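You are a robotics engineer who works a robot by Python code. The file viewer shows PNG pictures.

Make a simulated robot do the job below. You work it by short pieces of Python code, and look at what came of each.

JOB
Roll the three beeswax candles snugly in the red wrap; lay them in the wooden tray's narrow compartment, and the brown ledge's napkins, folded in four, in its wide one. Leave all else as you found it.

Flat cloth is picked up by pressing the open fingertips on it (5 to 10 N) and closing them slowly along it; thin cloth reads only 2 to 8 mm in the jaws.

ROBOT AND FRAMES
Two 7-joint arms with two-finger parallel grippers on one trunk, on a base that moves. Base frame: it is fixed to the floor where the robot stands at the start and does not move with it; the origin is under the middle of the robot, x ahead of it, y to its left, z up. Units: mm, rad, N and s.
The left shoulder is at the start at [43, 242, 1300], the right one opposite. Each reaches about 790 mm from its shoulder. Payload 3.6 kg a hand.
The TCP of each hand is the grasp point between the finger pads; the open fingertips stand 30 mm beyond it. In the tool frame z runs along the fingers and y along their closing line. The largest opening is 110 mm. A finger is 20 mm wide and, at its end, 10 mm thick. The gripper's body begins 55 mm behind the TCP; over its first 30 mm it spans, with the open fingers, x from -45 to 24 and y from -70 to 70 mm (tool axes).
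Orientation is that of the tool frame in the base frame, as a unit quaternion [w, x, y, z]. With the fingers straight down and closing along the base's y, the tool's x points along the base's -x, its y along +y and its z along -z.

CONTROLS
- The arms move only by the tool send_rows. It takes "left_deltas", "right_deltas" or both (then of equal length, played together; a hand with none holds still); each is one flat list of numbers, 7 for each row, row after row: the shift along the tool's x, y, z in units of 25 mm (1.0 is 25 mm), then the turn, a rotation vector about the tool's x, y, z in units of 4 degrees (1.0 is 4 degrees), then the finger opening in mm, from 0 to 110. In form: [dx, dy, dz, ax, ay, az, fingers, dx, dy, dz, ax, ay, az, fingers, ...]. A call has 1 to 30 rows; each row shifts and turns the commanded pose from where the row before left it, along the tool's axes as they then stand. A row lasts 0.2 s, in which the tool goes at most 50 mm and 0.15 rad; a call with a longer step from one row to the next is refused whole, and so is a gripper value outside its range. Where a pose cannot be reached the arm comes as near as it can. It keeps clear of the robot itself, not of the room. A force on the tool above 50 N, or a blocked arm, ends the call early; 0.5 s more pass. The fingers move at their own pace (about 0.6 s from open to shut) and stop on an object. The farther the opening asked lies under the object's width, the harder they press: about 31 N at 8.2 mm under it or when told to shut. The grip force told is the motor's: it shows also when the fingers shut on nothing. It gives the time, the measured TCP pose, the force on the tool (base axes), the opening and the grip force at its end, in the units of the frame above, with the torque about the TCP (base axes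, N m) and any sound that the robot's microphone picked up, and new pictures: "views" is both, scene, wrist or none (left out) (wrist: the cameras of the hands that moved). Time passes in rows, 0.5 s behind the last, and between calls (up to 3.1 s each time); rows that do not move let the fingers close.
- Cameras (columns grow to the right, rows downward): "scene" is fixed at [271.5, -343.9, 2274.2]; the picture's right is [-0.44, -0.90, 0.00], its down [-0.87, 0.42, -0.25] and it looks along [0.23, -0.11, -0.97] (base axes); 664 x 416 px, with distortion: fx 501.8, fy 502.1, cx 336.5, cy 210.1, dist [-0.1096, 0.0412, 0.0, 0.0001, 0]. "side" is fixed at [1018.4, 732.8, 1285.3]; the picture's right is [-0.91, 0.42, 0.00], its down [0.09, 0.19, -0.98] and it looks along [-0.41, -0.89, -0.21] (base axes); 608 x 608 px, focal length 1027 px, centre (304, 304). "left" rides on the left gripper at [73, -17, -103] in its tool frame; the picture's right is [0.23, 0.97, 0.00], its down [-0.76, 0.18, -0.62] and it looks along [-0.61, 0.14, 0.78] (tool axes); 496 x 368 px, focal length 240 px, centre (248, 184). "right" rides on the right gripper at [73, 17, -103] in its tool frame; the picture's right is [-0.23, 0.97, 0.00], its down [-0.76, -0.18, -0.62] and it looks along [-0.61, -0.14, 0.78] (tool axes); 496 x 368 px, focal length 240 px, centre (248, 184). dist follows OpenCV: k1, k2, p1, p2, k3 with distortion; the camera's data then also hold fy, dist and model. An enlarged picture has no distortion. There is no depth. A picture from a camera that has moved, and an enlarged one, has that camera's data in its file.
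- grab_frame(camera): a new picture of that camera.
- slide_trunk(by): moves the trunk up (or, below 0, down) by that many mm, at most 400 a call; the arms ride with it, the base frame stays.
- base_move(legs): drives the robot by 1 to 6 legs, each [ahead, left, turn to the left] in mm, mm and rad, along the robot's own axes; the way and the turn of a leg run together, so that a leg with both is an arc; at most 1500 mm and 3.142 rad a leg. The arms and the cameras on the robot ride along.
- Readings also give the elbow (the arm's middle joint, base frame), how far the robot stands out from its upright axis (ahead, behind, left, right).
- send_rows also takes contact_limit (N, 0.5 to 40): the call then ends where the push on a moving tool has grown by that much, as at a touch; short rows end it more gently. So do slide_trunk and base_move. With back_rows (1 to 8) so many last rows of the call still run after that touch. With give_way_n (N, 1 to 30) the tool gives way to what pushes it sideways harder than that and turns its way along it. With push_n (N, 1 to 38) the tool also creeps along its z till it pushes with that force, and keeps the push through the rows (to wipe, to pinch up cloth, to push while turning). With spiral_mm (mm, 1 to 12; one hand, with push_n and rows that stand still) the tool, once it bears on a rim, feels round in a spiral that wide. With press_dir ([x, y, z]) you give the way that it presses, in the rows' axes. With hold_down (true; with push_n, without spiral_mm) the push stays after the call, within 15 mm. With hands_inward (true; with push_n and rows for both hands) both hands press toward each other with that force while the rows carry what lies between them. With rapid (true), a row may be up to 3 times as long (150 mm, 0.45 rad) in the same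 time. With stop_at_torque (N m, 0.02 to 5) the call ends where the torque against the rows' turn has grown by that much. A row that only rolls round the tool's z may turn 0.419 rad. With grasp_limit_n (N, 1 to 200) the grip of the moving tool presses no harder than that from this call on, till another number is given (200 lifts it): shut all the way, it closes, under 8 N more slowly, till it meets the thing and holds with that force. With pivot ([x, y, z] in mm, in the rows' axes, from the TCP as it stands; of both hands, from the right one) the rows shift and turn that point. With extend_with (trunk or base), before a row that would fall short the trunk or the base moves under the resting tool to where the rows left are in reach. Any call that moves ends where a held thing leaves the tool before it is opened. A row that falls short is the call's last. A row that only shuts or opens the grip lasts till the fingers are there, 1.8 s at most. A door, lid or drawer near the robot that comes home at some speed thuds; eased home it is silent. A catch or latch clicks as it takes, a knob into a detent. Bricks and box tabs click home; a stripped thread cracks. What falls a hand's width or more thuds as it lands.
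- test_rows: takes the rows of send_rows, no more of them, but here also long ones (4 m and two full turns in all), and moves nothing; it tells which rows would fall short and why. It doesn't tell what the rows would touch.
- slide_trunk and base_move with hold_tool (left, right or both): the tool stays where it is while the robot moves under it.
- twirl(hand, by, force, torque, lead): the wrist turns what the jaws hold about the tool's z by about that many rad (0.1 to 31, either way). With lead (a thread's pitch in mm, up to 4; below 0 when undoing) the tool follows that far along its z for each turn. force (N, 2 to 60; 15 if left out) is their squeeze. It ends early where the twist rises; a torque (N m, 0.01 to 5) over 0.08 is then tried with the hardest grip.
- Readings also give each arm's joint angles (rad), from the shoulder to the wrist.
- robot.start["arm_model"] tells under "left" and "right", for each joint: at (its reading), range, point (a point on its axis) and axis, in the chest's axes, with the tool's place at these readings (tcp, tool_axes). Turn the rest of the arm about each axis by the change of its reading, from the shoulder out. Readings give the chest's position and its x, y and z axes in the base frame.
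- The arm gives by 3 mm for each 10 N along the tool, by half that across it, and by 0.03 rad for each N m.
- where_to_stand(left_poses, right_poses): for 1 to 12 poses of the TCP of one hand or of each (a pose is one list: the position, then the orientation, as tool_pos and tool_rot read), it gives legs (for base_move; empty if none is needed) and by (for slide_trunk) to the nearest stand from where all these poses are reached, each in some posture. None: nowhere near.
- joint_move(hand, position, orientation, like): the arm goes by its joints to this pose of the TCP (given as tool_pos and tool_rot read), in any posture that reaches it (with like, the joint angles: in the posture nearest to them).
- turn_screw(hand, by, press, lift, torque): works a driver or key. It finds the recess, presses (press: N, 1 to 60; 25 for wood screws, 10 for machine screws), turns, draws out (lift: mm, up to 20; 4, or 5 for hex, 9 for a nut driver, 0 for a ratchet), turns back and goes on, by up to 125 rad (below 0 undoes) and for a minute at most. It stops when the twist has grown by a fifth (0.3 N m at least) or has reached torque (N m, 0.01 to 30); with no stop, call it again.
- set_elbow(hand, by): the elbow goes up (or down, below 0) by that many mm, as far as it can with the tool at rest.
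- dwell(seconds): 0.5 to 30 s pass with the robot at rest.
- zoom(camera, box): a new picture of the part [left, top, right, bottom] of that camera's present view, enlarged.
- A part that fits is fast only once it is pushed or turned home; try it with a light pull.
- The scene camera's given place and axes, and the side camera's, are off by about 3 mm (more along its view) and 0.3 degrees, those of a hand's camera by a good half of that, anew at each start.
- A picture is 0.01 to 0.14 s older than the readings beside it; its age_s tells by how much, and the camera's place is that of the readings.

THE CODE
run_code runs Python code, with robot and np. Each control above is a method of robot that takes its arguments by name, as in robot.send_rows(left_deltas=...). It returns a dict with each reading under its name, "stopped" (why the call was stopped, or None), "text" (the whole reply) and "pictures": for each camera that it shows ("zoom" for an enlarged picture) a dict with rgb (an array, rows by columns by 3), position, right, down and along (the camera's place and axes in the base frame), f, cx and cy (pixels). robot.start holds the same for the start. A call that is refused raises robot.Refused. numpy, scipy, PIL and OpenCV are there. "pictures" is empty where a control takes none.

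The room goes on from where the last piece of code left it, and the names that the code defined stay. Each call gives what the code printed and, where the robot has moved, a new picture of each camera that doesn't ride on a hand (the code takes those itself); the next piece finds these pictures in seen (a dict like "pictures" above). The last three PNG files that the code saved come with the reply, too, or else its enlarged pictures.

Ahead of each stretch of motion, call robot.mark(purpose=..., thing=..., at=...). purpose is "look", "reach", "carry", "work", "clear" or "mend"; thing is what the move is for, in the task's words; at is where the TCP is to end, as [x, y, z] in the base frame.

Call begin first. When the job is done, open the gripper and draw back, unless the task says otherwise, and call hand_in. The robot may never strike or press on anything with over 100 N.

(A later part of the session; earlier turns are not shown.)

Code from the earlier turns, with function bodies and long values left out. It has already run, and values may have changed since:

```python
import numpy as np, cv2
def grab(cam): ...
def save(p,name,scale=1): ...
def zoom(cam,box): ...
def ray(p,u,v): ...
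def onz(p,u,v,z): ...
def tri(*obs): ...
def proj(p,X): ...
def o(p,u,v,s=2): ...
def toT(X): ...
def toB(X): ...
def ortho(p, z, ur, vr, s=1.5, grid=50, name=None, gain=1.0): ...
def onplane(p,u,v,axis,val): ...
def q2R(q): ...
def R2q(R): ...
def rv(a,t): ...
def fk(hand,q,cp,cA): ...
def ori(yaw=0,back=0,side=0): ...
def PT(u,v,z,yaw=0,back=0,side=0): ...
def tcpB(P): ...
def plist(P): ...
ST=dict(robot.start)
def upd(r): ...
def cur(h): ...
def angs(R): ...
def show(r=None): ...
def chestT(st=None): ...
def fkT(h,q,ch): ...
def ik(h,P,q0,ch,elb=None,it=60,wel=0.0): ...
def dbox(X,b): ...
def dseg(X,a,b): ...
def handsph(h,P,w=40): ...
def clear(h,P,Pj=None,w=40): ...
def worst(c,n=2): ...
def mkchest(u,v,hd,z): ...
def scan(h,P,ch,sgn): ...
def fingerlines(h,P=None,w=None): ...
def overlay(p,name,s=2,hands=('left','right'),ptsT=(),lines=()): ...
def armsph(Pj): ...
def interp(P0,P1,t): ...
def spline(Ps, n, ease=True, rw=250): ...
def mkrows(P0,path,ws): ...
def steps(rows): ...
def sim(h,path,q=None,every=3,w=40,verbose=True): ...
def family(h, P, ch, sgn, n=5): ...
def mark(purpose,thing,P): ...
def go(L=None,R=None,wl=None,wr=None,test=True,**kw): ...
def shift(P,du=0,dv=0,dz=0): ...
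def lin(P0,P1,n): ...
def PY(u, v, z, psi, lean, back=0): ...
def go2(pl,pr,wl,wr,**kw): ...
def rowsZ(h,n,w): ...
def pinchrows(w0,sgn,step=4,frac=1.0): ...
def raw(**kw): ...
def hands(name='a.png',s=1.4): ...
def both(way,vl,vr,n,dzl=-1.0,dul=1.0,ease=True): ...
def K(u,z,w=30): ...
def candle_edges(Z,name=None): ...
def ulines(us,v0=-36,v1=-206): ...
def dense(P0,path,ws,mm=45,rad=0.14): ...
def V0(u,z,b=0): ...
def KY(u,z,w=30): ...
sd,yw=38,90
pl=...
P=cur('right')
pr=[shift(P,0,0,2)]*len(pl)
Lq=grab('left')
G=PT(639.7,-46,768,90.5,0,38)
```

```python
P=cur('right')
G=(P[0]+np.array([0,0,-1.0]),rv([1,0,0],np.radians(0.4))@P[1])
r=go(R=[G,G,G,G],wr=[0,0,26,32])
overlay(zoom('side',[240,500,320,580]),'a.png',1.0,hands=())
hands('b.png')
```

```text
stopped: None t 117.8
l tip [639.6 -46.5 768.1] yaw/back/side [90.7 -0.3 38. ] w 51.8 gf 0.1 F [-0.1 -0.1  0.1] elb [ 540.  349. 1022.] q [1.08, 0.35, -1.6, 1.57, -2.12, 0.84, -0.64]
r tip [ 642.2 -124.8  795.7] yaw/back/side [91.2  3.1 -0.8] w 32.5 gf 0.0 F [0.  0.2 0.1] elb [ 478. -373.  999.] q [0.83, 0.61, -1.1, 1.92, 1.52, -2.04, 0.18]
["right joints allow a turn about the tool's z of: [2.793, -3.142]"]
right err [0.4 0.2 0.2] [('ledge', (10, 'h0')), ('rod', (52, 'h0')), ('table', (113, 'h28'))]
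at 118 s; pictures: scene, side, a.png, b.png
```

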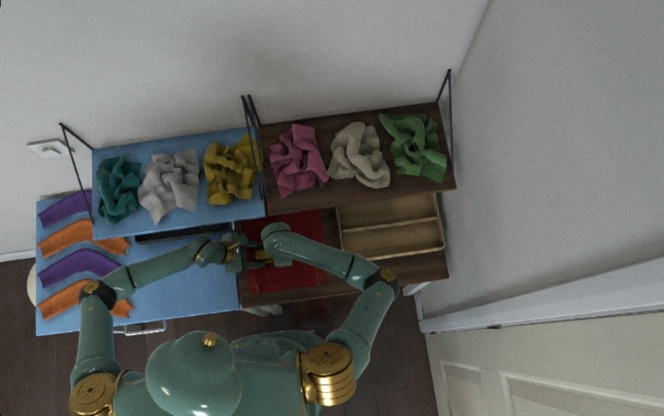

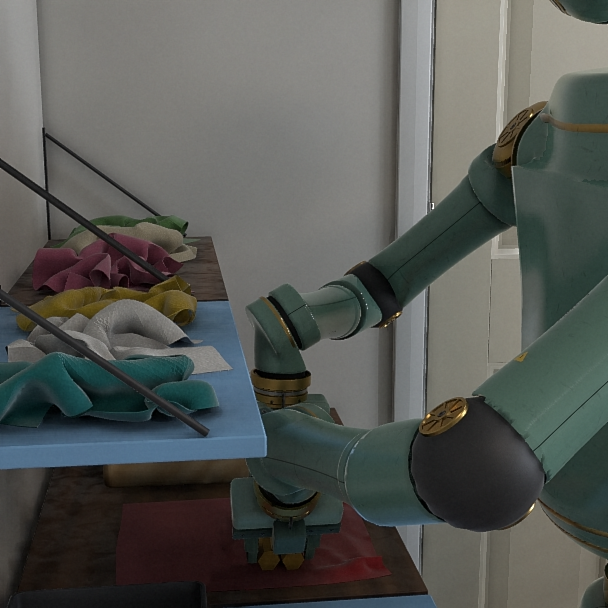

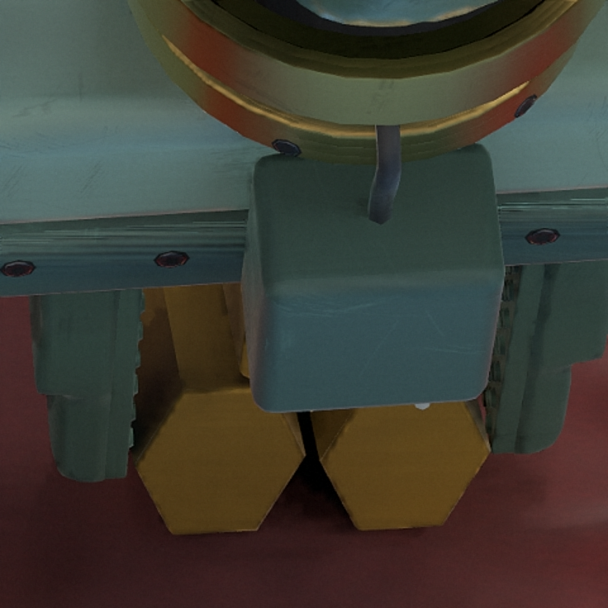

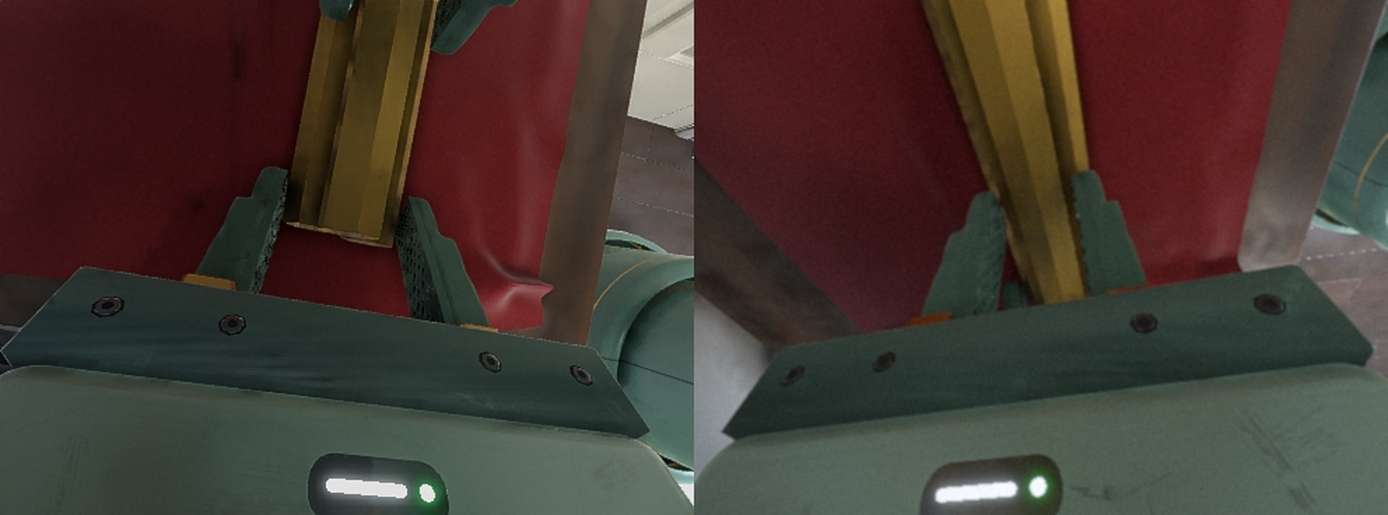

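```python
n=19
PL,PR=cur('left'),cur('right')
pr=spline([PR,PT(640,-126,820,89,7),PT(590,-185,828,45,8),PT(536,-212,800,3,4),PT(530,-213,786,0,3)],n)
pl=[PL]+spline([PL,PT(638,-28,790,89,2,38),PT(610,0,822,70,4,28),PT(560,-5,825,25,4,10),PT(533,-20,800,2,3,1),PT(530,-22,786,0,3)],n-1)
sim('right',pr,verbose=False);sim('left',pl,every=6)
print(steps(mkrows(PL,pl,0)),steps(mkrows(PR,pr,0)))
mark('reach','red wrap',PT(530,-213,763,0,3))
r=go2(pl,pr,[58,64,66,66,66]+list(np.linspace(62,32,n-5)),32)
if r:
    Rw=grab('right');Lw=grab('left')
    a=ortho(Rw,761,(480,640),(-300,-140),s=4,grid=20);b=ortho(Lw,761,(480,640),(-100,60),s=4,grid=20)
    save(np.hstack([np.array(b),np.array(a)]),'a.png')
    overlay(zoom('side',[240,440,408,608]),'b.png',1.5,hands=())
```

```text
right min [('ledge', (16, 'h0', 0)), ('rod', (57, 'h0', 0)), ('tray', (89, 'h7', 18)), ('frame', (101, 'a9', 17))]
0 [640. -46. 768.] e0 elb [ 540.  348. 1022.] [1.08, 0.35, -1.6, 1.57, -2.12, 0.84, -0.64] [('bin', (41, 'h7')), ('ledge', (50, 'h0'))]
6 [607.  -0. 822.] e0 elb [ 564.  380. 1084.] [1.32, 0.46, -1.75, 1.94, -2.39, 1.06, -0.64] [('ledge', (46, 'h0')), ('rod', (112, 'a11'))]
12 [563.  -5. 825.] e0 elb [ 602.  300. 1148.] [1.58, 0.19, -1.99, 1.98, -2.36, 1.25, -1.07] [('ledge', (75, 'a12')), ('rod', (112, 'a9'))]
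18 [530. -22. 786.] e0 elb [ 600.  214. 1152.] [1.6, -0.09, -2.14, 1.82, -2.25, 1.28, -1.46] [('ledge', (80, 'a11')), ('table', (105, 'h27'))]
left min [('ledge', (29, 'h0', 3)), ('bin', (41, 'h7', 0)), ('table', (60, 'h5', 0)), ('rod', (106, 'a10', 9))]
(np.float64(16.4), np.float64(0.132)) (np.float64(15.4), np.float64(0.112))
stopped: None t 122.3
l tip [530.6 -21.6 785.3] yaw/back/side [-0.1  3.  -0.3] w 31.0 gf 0.1 F [0. 0. 0.] elb [ 599.  213. 1152.] q [1.61, -0.1, -2.14, 1.82, -2.24, 1.28, -1.46]
r tip [ 529.7 -213.2  785.7] yaw/back/side [-0.   3.1 -0. ] w 32.5 gf 0.1 F [-0.2  0.2  0.3] elb [ 378. -466. 1028.] q [0.5, 1.0, -1.01, 2.32, 1.35, -1.87, 1.74]
["left joints allow a turn about the tool's z of: [1.745, -4.887]", "right joints allow a turn about the tool's z of: [1.222, -4.712]"]
left err [ 0.6  0.4 -0.7] [('ledge', (80, 'a11')), ('table', (104, 'h27')), ('rod', (149, 'a9'))]
right err [-0.3 -0.2 -0.3] [('tray', (89, 'h7')), ('frame', (103, 'a9')), ('table', (105, 'h27'))]
at 122 s; pictures: scene, side, a.png, b.png
```

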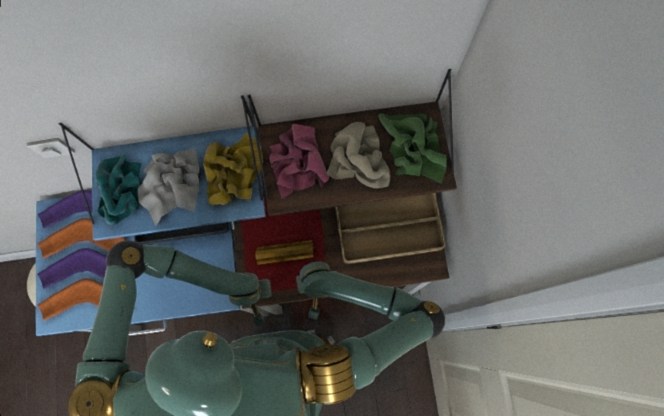

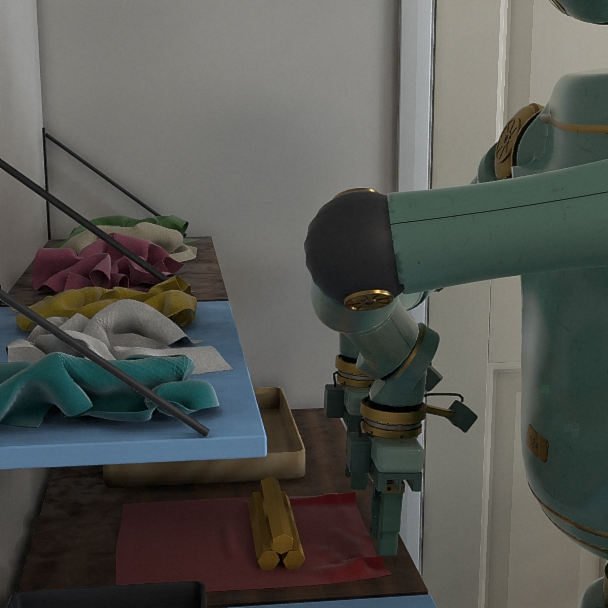

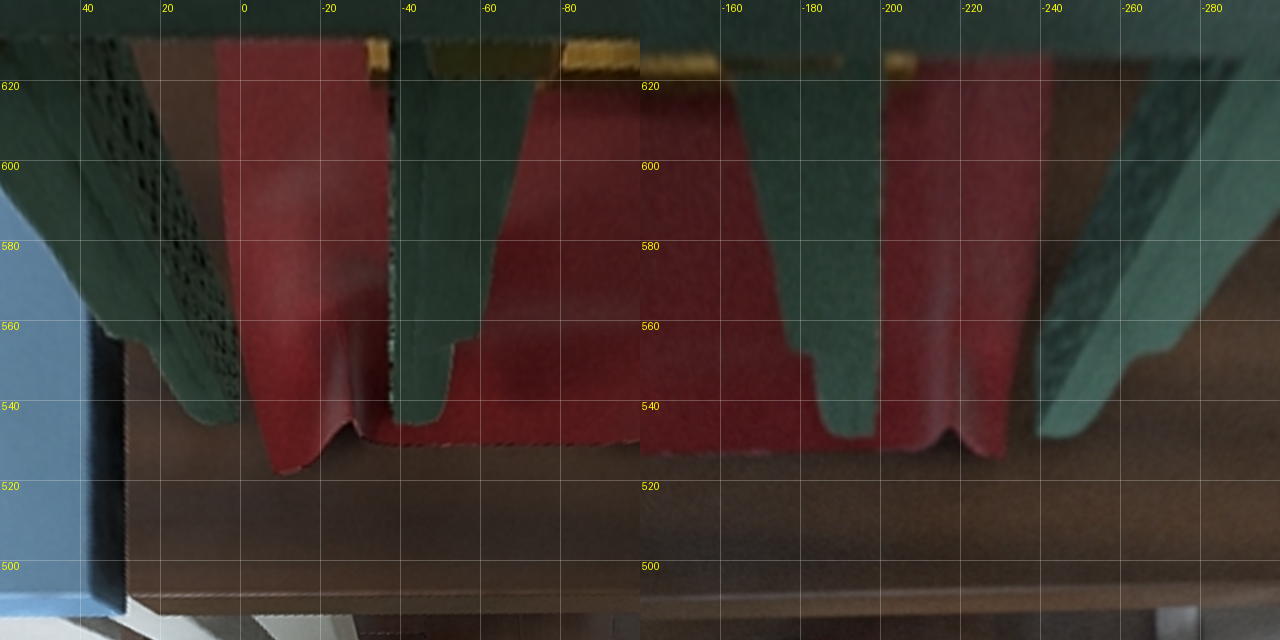

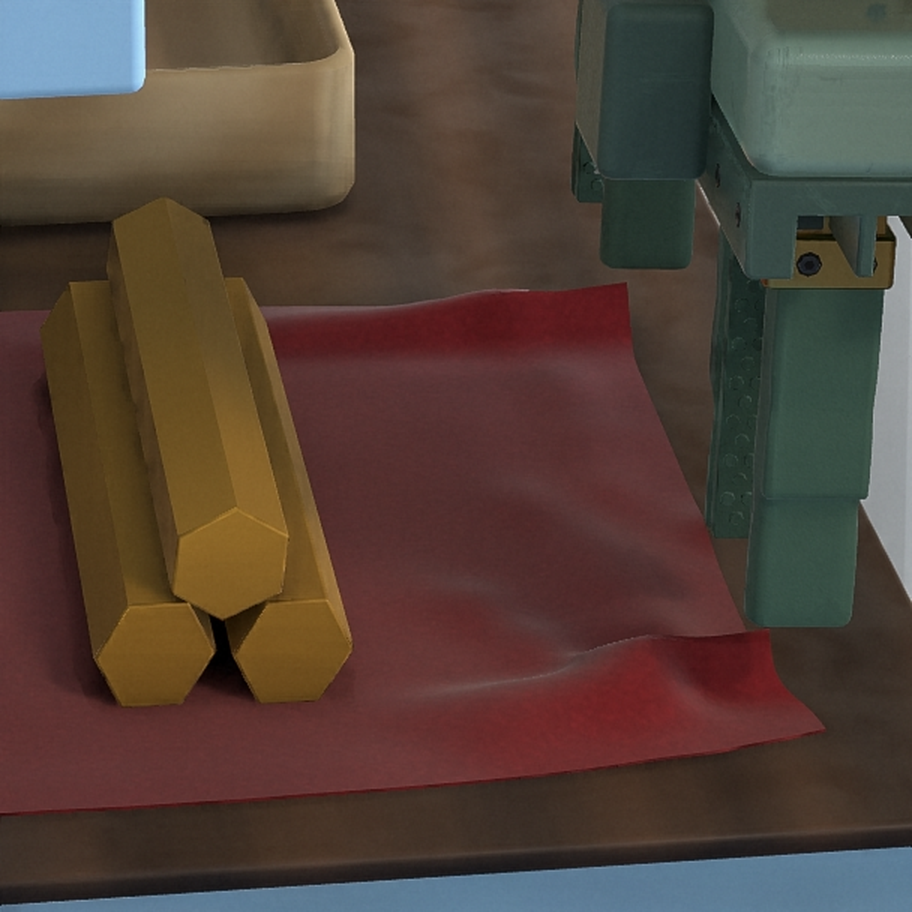

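```python
GL=PT(531,-28,760,0,3);GR=PT(531,-215.5,761,0,3)
pl=lin(cur('left'),GL,3)+[GL]*4;pr=lin(cur('right'),GR,3)+[GR]*4
ws=[28,28,28,20,12,0,0]
r=go2(pl,pr,ws,ws,grasp_limit_n=200)
mark('work','red wrap',PT(640,-215,812,0,10))
way=[(535,776,3),(550,795,3),(576,812,4),(605,820,6),(624,818,8),(635,813,10)]
pl,pr=both(way,-28.5,-215,13,dzl=-1,dul=-1)
if min(ST['left_grip_width'],ST['right_grip_width'])>0.8:
    r=go2(pl,pr,0,0)
hands()
overlay(zoom('side',[210,450,358,598]),'b.png',1.5,hands=())
overlay(zoom('scene',[230,215,340,305]),'c.png',1.2,hands=())
```

```text
stopped: None t 134.0
l tip [530.9 -28.6 760.3] yaw/back/side [-0.2  3.3  0.4] w 1.8 gf 30.9 F [-0.  -2.8  0. ] elb [ 596.  206. 1134.] q [1.55, -0.12, -2.17, 1.75, -2.28, 1.24, -1.45]
r tip [ 530.5 -215.   760.6] yaw/back/side [ 0.2  3.  -0.2] w 2.2 gf 3.8 F [-0.   3.   0.1] elb [ 371. -462. 1020.] q [0.46, 0.98, -1.02, 2.25, 1.27, -1.78, 1.66]
["left joints allow a turn about the tool's z of: [1.745, -4.887]", "right joints allow a turn about the tool's z of: [1.396, -4.712]"]
left err [-0.1 -0.6  0.3] [('ledge', (73, 'a10')), ('table', (79, 'h28')), ('rod', (147, 'a9'))]
right err [-0.5  0.5 -0.4] [('tray', (67, 'h7')), ('table', (79, 'h27')), ('frame', (106, 'a9'))]
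stopped: None t 137.1
l tip [633.8 -28.3 812.6] yaw/back/side [ 0.1  9.8 -0.1] w 1.8 gf 31.1 F [-0.1 -3.  -0.1] elb [ 603.  218. 1181.] q [1.7, -0.08, -2.12, 1.63, -2.15, 1.25, -1.66]
r tip [ 635.4 -215.1  813.6] yaw/back/side [ 0.  10.1  0.2] w 2.2 gf 4.5 F [0.  3.3 0. ] elb [ 421. -445. 1025.] q [0.69, 0.9, -0.95, 2.12, 1.41, -1.89, 1.6]
["left joints allow a turn about the tool's z of: [1.396, -5.061]", "right joints allow a turn about the tool's z of: [1.396, -4.538]"]
left err [-0.2  0.2  0.6] [('ledge', (42, 'h0')), ('rod', (104, 'h0')), ('table', (130, 'h27'))]
right err [ 0.4 -0.1  0.6] [('ledge', (41, 'h0')), ('tray', (101, 'h9')), ('rod', (110, 'h0'))]
at 137 s; pictures: scene, side, a.png, b.png, c.png
```

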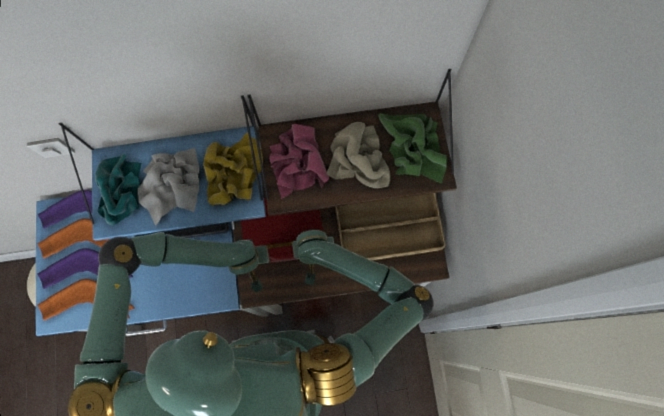

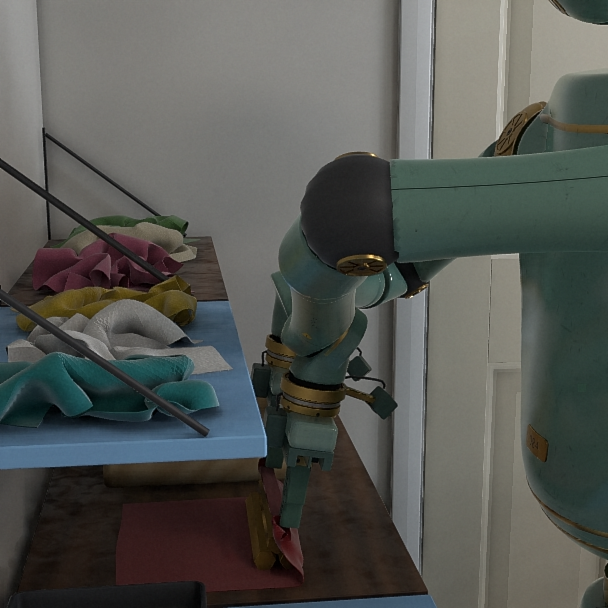

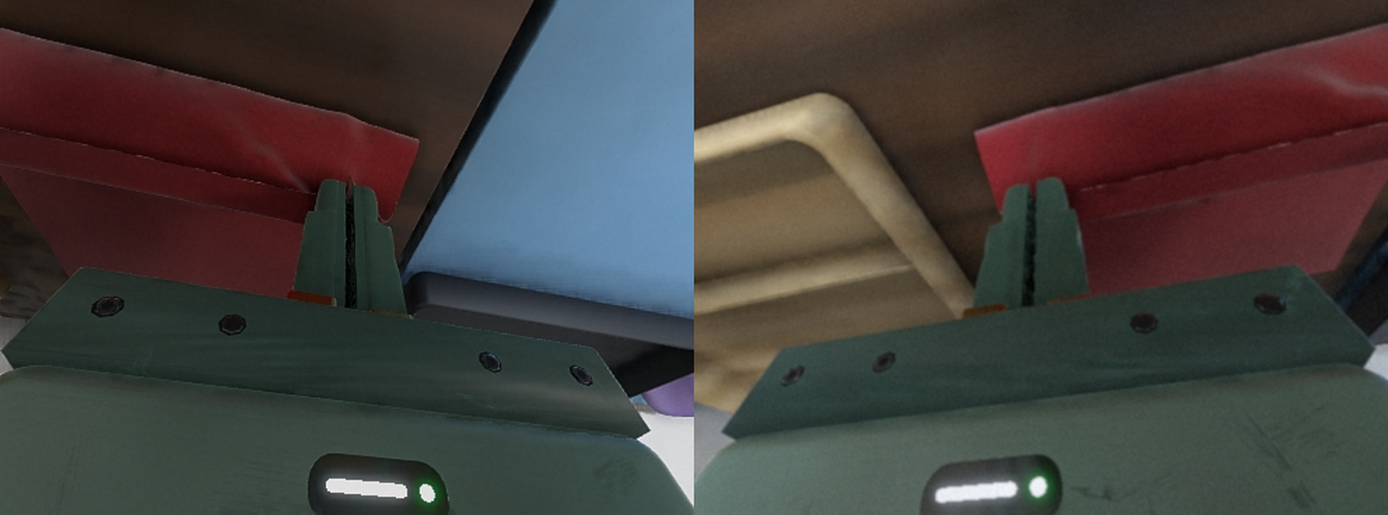

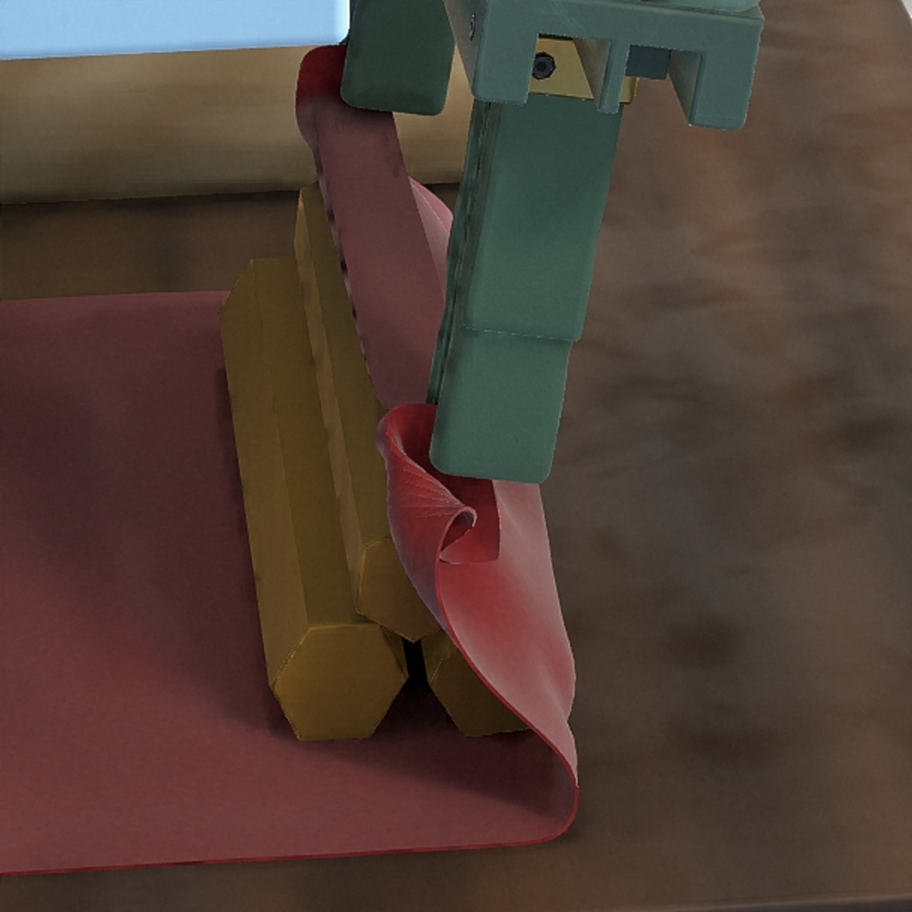

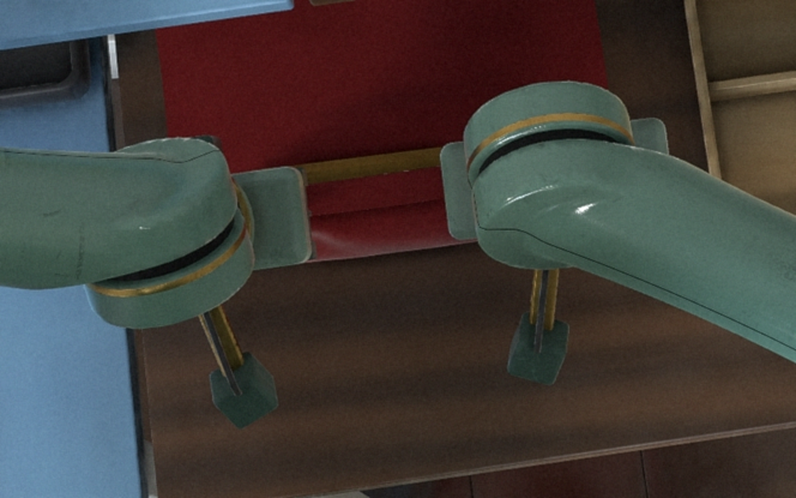

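```python
PL,PR=cur('left'),cur('right')
pl=[PT(637,-32,812,0,11),PT(642,-34,810,0,11.5),PT(646,-35,808,0,12)]
pr=[PT(638.5,-211.5,813,0,11),PT(643.5,-209.5,811,0,11.5),PT(647.5,-208.5,809,0,12)]
r=go2(pl,pr,0,0)
hands()
overlay(zoom('side',[210,450,358,598]),'b.png',1.5,hands=())
overlay(zoom('scene',[240,225,330,285]),'c.png',1.2,hands=())
```

```text
stopped: None t 138.2
l tip [646.2 -34.7 806.9] yaw/back/side [ 0.1 11.9  0. ] w 1.8 gf 30.7 F [-0.3 -0.2  0.2] elb [ 602.  211. 1177.] q [1.69, -0.1, -2.13, 1.58, -2.18, 1.23, -1.66]
r tip [ 647.7 -209.9  808.4] yaw/back/side [-0.5 11.9  0.1] w 2.2 gf 3.4 F [-0.3  0.2  0.3] elb [ 425. -438. 1019.] q [0.68, 0.86, -0.95, 2.09, 1.35, -1.86, 1.59]
["left joints allow a turn about the tool's z of: [1.571, -5.061]", "right joints allow a turn about the tool's z of: [1.396, -4.538]"]
left err [ 0.2  0.3 -1.1] [('ledge', (37, 'h0')), ('rod', (98, 'h0')), ('table', (124, 'h28'))]
right err [ 0.2 -1.4 -0.6] [('ledge', (36, 'h0')), ('tray', (96, 'h9')), ('rod', (103, 'h0'))]
at 138 s; pictures: scene, side, a.png, b.png, c.png
```

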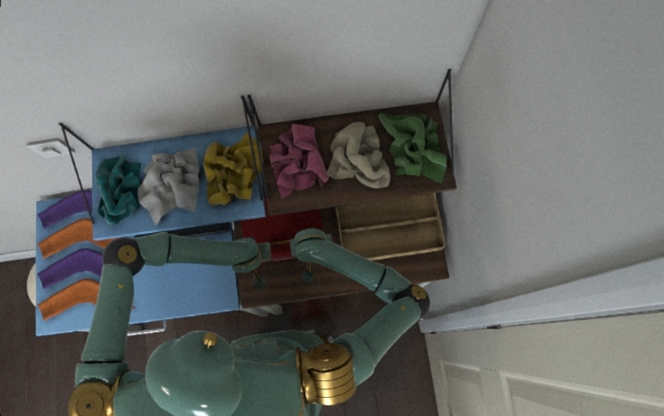

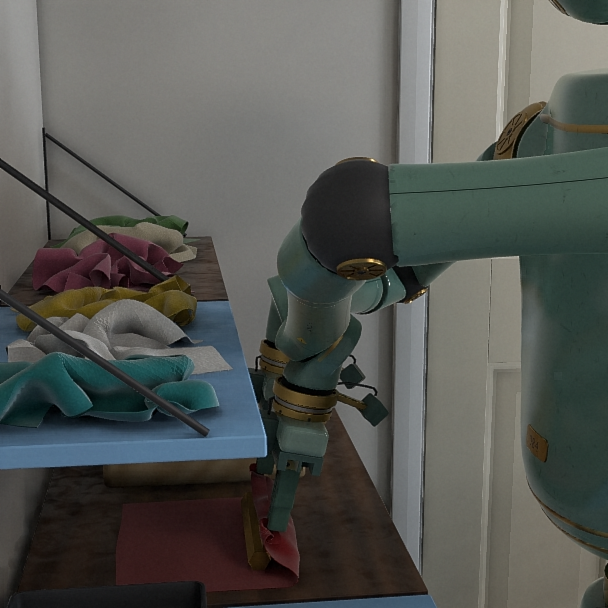

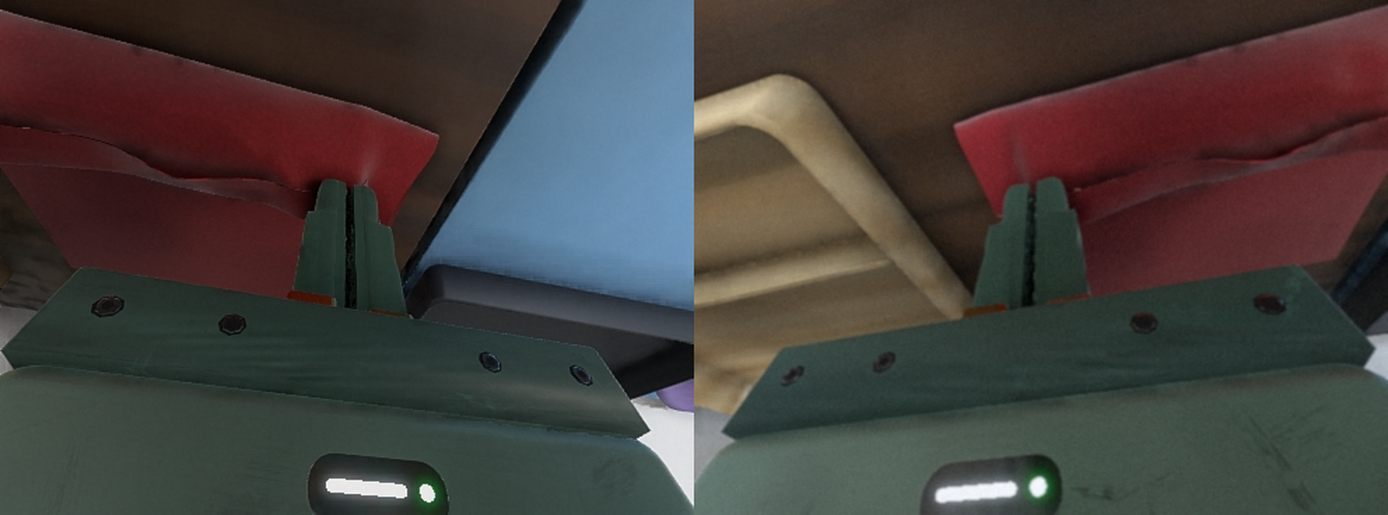

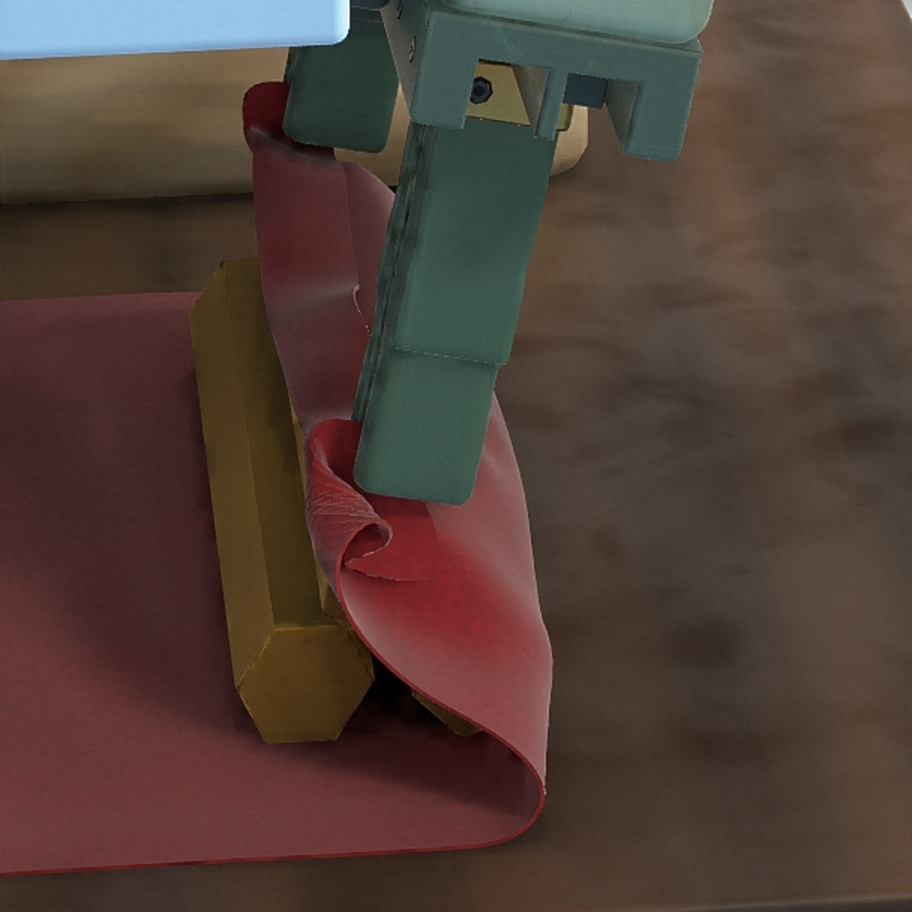

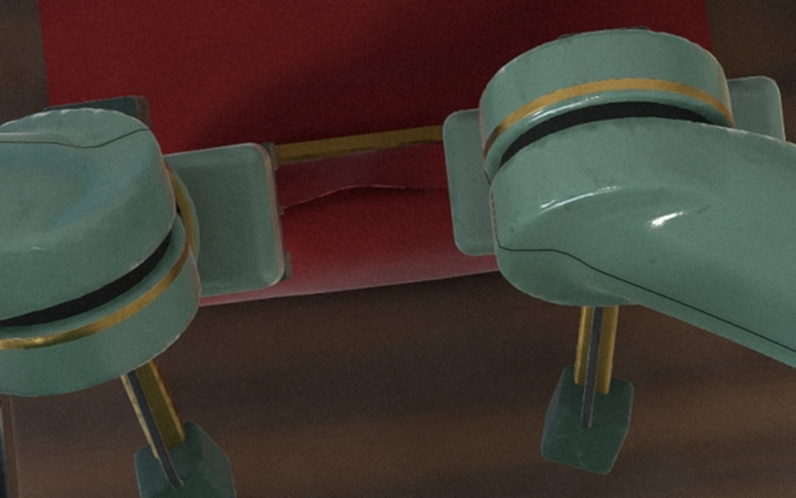

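```python
Zs=zoom('side',[236,520,306,590]);Zs['rgb']=np.clip(Zs['rgb']*1.8,0,255).astype(np.uint8)
overlay(Zs,'a.png',1.5,hands=(),lines=[([u,-36,758],[u,-36,802]) for u in (620,640,660,680)])
```

```text
at 138 s; pictures: a.png
```

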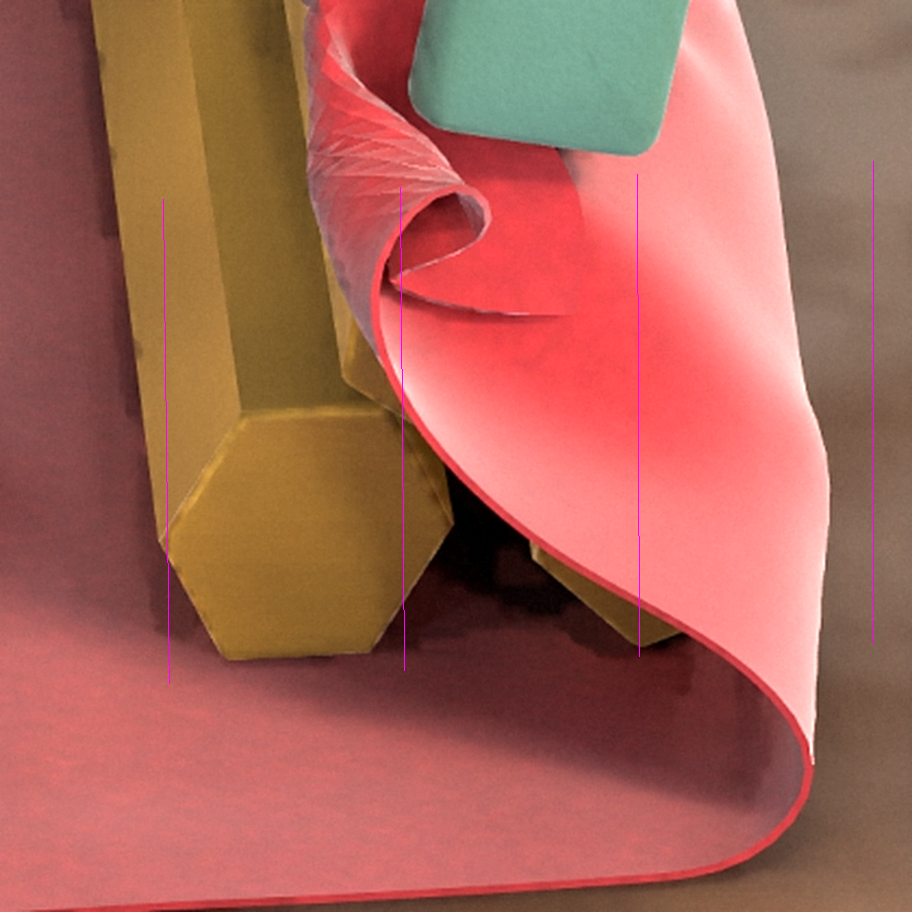

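```python
PR=cur('right')
G=PT(656,-170,767,90,0,-28)
pr=[PR,shift(PR,0,0,6)]+spline([shift(PR,0,0,6),PT(648,-208,828,8,13,-3),PT(650,-190,830,55,14,-17),PT(654,-174,820,88,11,-27),PT(656,-171,795,90,5,-28),G],17)
ws=[22,26,26,26,35,50,65,80,90,96]+[96]*9
pr,ws=dense(PR,pr,ws)
sim('right',pr,every=4,w=96);print(len(pr))
mark('mend','beeswax candles',G)
r=go(R=pr,wr=ws)
Zs=zoom('side',[216,480,326,590]);Zs['rgb']=np.clip(Zs['rgb']*1.5,0,255).astype(np.uint8)
overlay(Zs,'a.png',1.5,hands=(),lines=[([u,-36,758],[u,-36,802]) for u in (620,640,660,680)])
hands('b.png')
```

```text
0 [ 648. -210.  808.] e0 elb [ 425. -438. 1019.] [0.68, 0.86, -0.95, 2.08, 1.35, -1.86, 1.59] [('ledge', (36, 'h0')), ('tray', (90, 'h27'))]
4 [ 648. -207.  828.] e0 elb [ 419. -450. 1031.] [0.68, 0.92, -0.91, 2.14, 1.37, -1.78, 1.34] [('ledge', (41, 'h0')), ('tray', (106, 'h27'))]
8 [ 649. -197.  830.] e0 elb [ 405. -462. 1038.] [0.64, 0.98, -0.88, 2.14, 1.35, -1.55, 0.77] [('ledge', (46, 'h0')), ('frame', (106, 'a9'))]
12 [ 651. -183.  828.] e0 elb [ 398. -468. 1042.] [0.61, 1.01, -0.85, 2.09, 1.43, -1.34, 0.08] [('ledge', (38, 'h0')), ('frame', (100, 'a9'))]
16 [ 656. -171.  800.] e0 elb [ 409. -454. 1029.] [0.63, 0.93, -0.88, 1.89, 1.62, -1.3, -0.5] [('ledge', (16, 'h0')), ('tray', (68, 'h3'))]
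18 [ 656. -170.  767.] e0 elb [ 423. -436. 1015.] [0.66, 0.85, -0.92, 1.72, 1.72, -1.36, -0.61] [('ledge', (25, 'h0')), ('tray', (37, 'h3'))]
right min [('ledge', (16, 'h0', 16)), ('tray', (37, 'h3', 18)), ('table', (76, 'h27', 18)), ('frame', (100, 'a9', 12))]
19
stopped: None t 142.8
l tip [646.2 -34.5 807.1] yaw/back/side [ 0.1 11.9  0. ] w 1.8 gf 31.5 F [-0.3  0.   0.1] elb [ 602.  211. 1177.] q [1.69, -0.1, -2.13, 1.58, -2.18, 1.23, -1.66]
r tip [ 655.7 -169.3  766.9] yaw/back/side [ 90.2  -0.  -28.2] w 96.5 gf 0.0 F [0.  0.2 0. ] elb [ 421. -435. 1014.] q [0.65, 0.85, -0.91, 1.72, 1.72, -1.36, -0.61]
["right joints allow a turn about the tool's z of: [3.665, -2.443]"]
right err [-0.3  0.7 -0.1] [('ledge', (26, 'h0')), ('tray', (36, 'h3')), ('table', (76, 'h28'))]
at 143 s; pictures: scene, side, a.png, b.png
```

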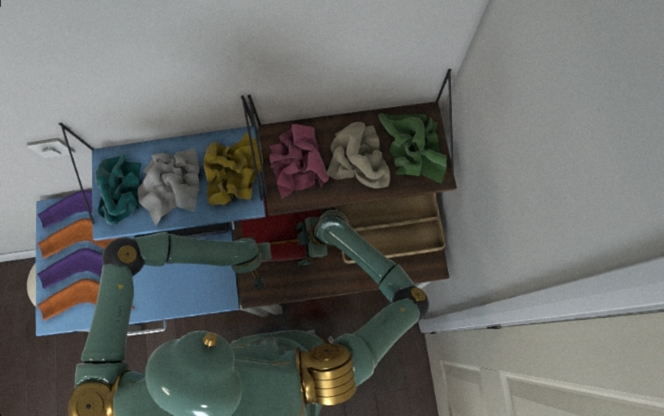

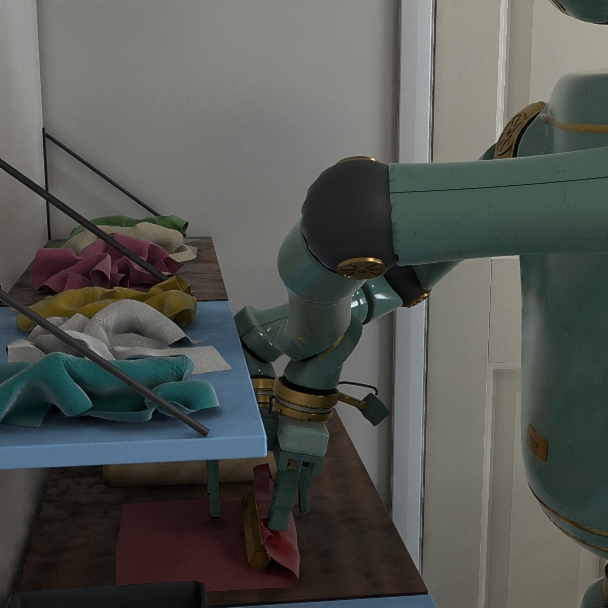

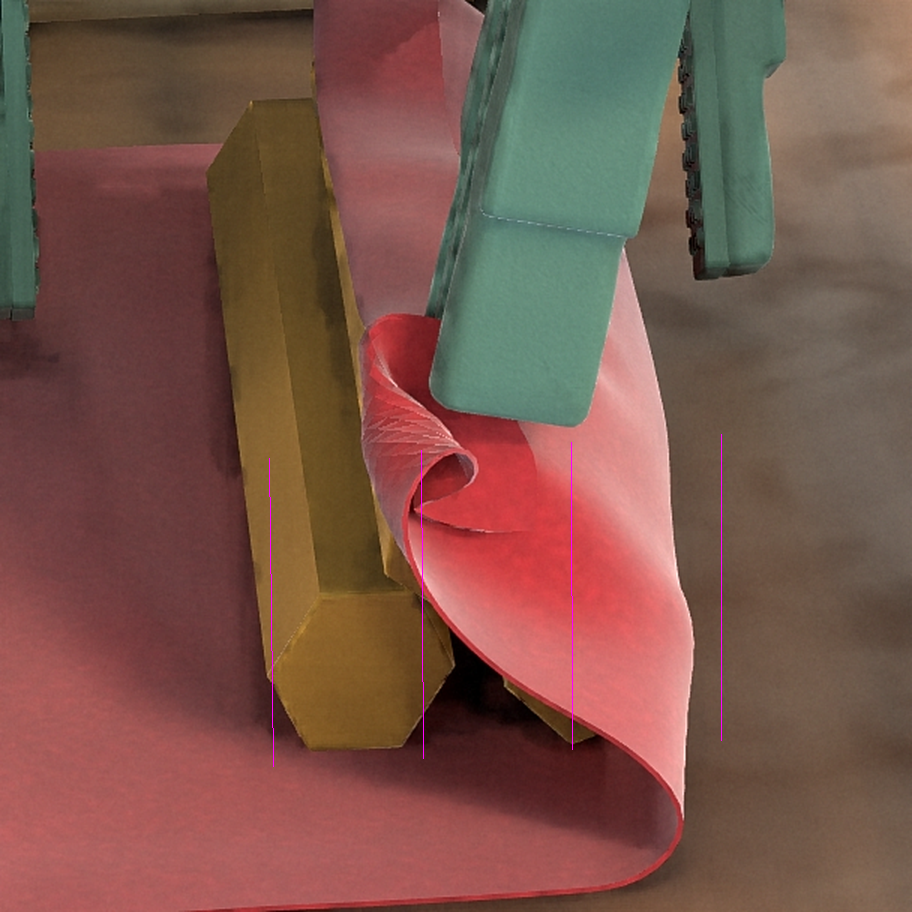

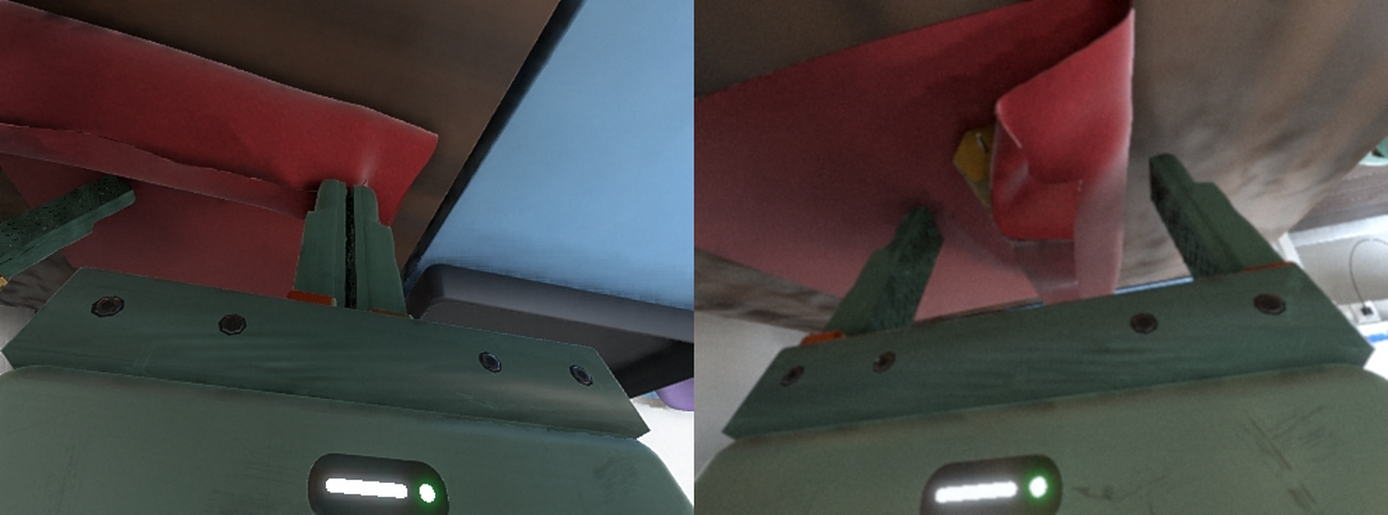

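```python
G=PT(649,-170,767,90,0,-28)
ws=[78,66,61,57,53,50,47,44,0,0]
path=lin(cur('right'),G,2)+[G]*8
r=go(R=path,wr=ws)
def sidez(box,name,s=1.5,g=1.5,us=(620,640,660,680)):
    Zs=zoom('side',box);Zs['rgb']=np.clip(Zs['rgb']*g,0,255).astype(np.uint8)
    overlay(Zs,name,s,hands=(),lines=[([u,-36,758],[u,-36,802]) for u in us])
sidez([216,480,326,590],'a.png')
hands('b.png')
```

```text
stopped: None t 151.0
l tip [646.4 -34.4 807. ] yaw/back/side [ 0.1 11.9  0. ] w 1.8 gf 30.9 F [-0.3  0.   0. ] elb [ 602.  211. 1177.] q [1.69, -0.1, -2.13, 1.58, -2.18, 1.23, -1.66]
r tip [ 649.  -169.8  767.2] yaw/back/side [ 89.8  -0.1 -27.5] w 42.2 gf 30.8 F [ 0.   0.2 -2. ] elb [ 419. -438. 1015.] q [0.65, 0.86, -0.92, 1.75, 1.7, -1.36, -0.58]
["right joints allow a turn about the tool's z of: [3.491, -2.443]"]
right err [-0.   0.2  0.2] [('ledge', (27, 'h0')), ('tray', (38, 'h3')), ('table', (77, 'h27'))]
at 152 s; pictures: scene, side, a.png, b.png
```

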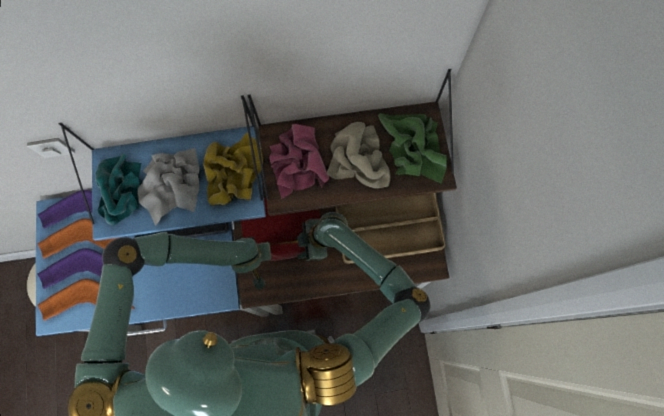

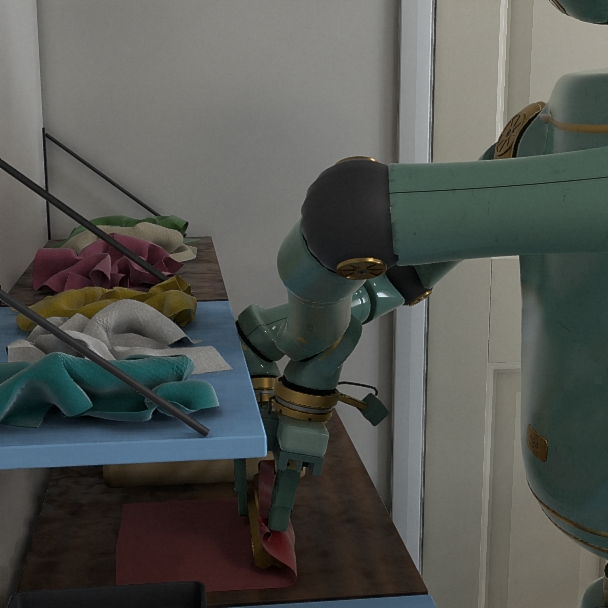

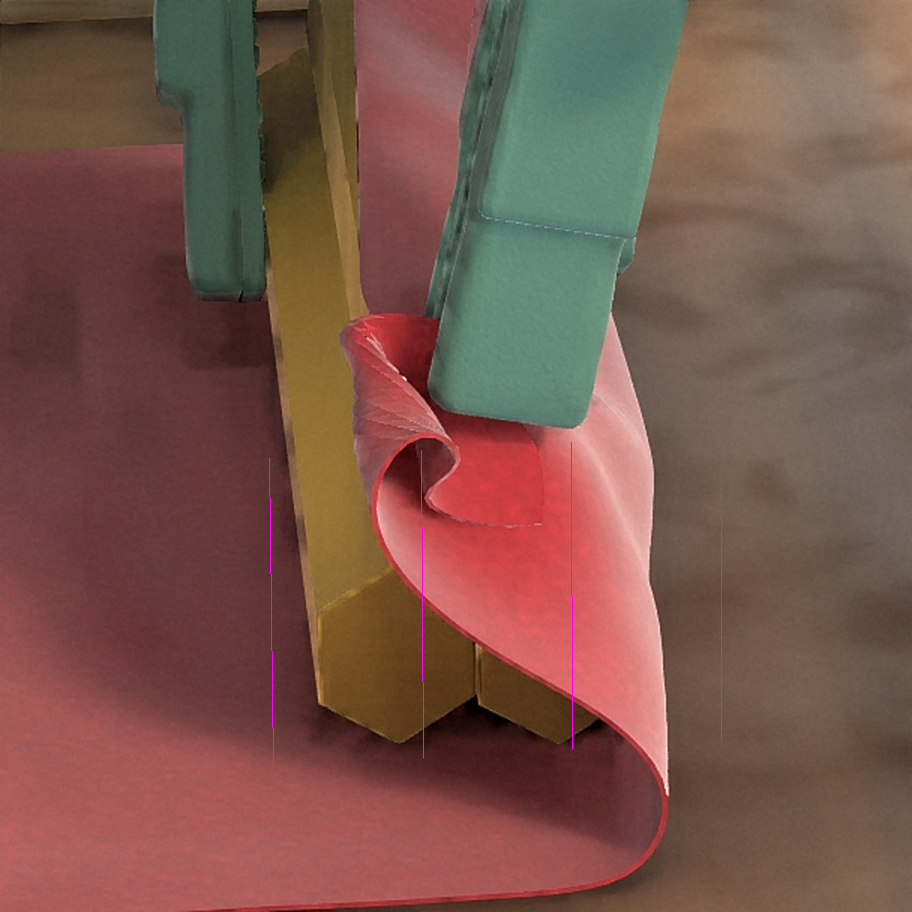

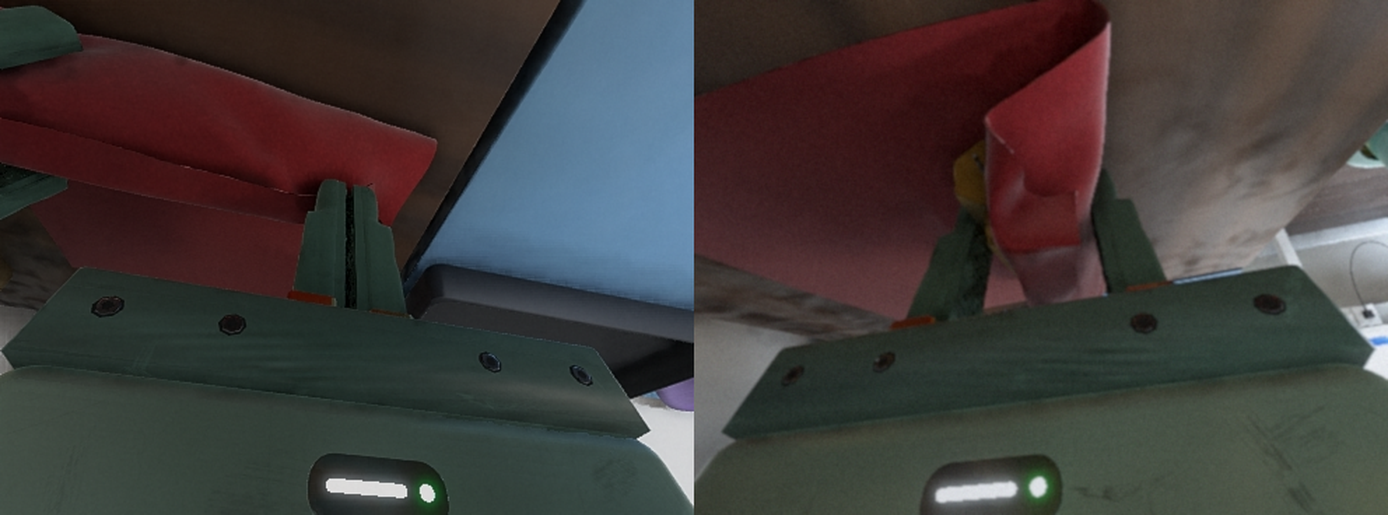

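```python
PL=cur('left')
G=PT(675,-28,799,90,9,33)
pl=spline([PL,PT(652,-32,815,25,12,8),PT(664,-30,812,62,12,22),G],15)
sim('left',pl,every=5,w=2);print(steps(mkrows(PL,pl,0)))
mark('work','red wrap',G)
r=go(L=pl,wl=0)
sidez([216,480,326,590],'a.png')
hands('b.png')
overlay(zoom('scene',[240,225,330,285]),'c.png',1.2,hands=())
```

```text
0 [647. -34. 809.] e0 elb [ 603.  218. 1175.] [1.68, -0.08, -2.12, 1.59, -2.19, 1.23, -1.6] [('ledge', (36, 'h0')), ('rod', (98, 'h0'))]
5 [655. -31. 815.] e0 elb [ 603.  275. 1144.] [1.57, 0.11, -1.98, 1.69, -2.34, 1.17, -1.09] [('ledge', (26, 'h0')), ('rod', (115, 'a9'))]
10 [667. -29. 810.] e0 elb [ 577.  338. 1082.] [1.33, 0.32, -1.75, 1.72, -2.45, 1.05, -0.58] [('ledge', (16, 'h0')), ('bin', (100, 'h5'))]
14 [675. -28. 799.] e0 elb [ 553.  359. 1046.] [1.17, 0.39, -1.61, 1.68, -2.38, 0.93, -0.41] [('ledge', (18, 'h0')), ('bin', (68, 'h7'))]
left min [('ledge', (14, 'h0', 11)), ('bin', (68, 'h7', 14)), ('table', (97, 'h23', 14)), ('rod', (98, 'h0', 0))]
(np.float64(4.6), np.float64(0.152))
Traceback (most recent call last):
  File "code63", line 7, in <module>
    r=go(L=pl,wl=0)
  File "code14", line 15, in go
    r=robot.send_rows(**a,**kw);show(r)
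Refused: row 8 steps farther than a row can; nothing moved
at 152 s; pictures: scene, side
```

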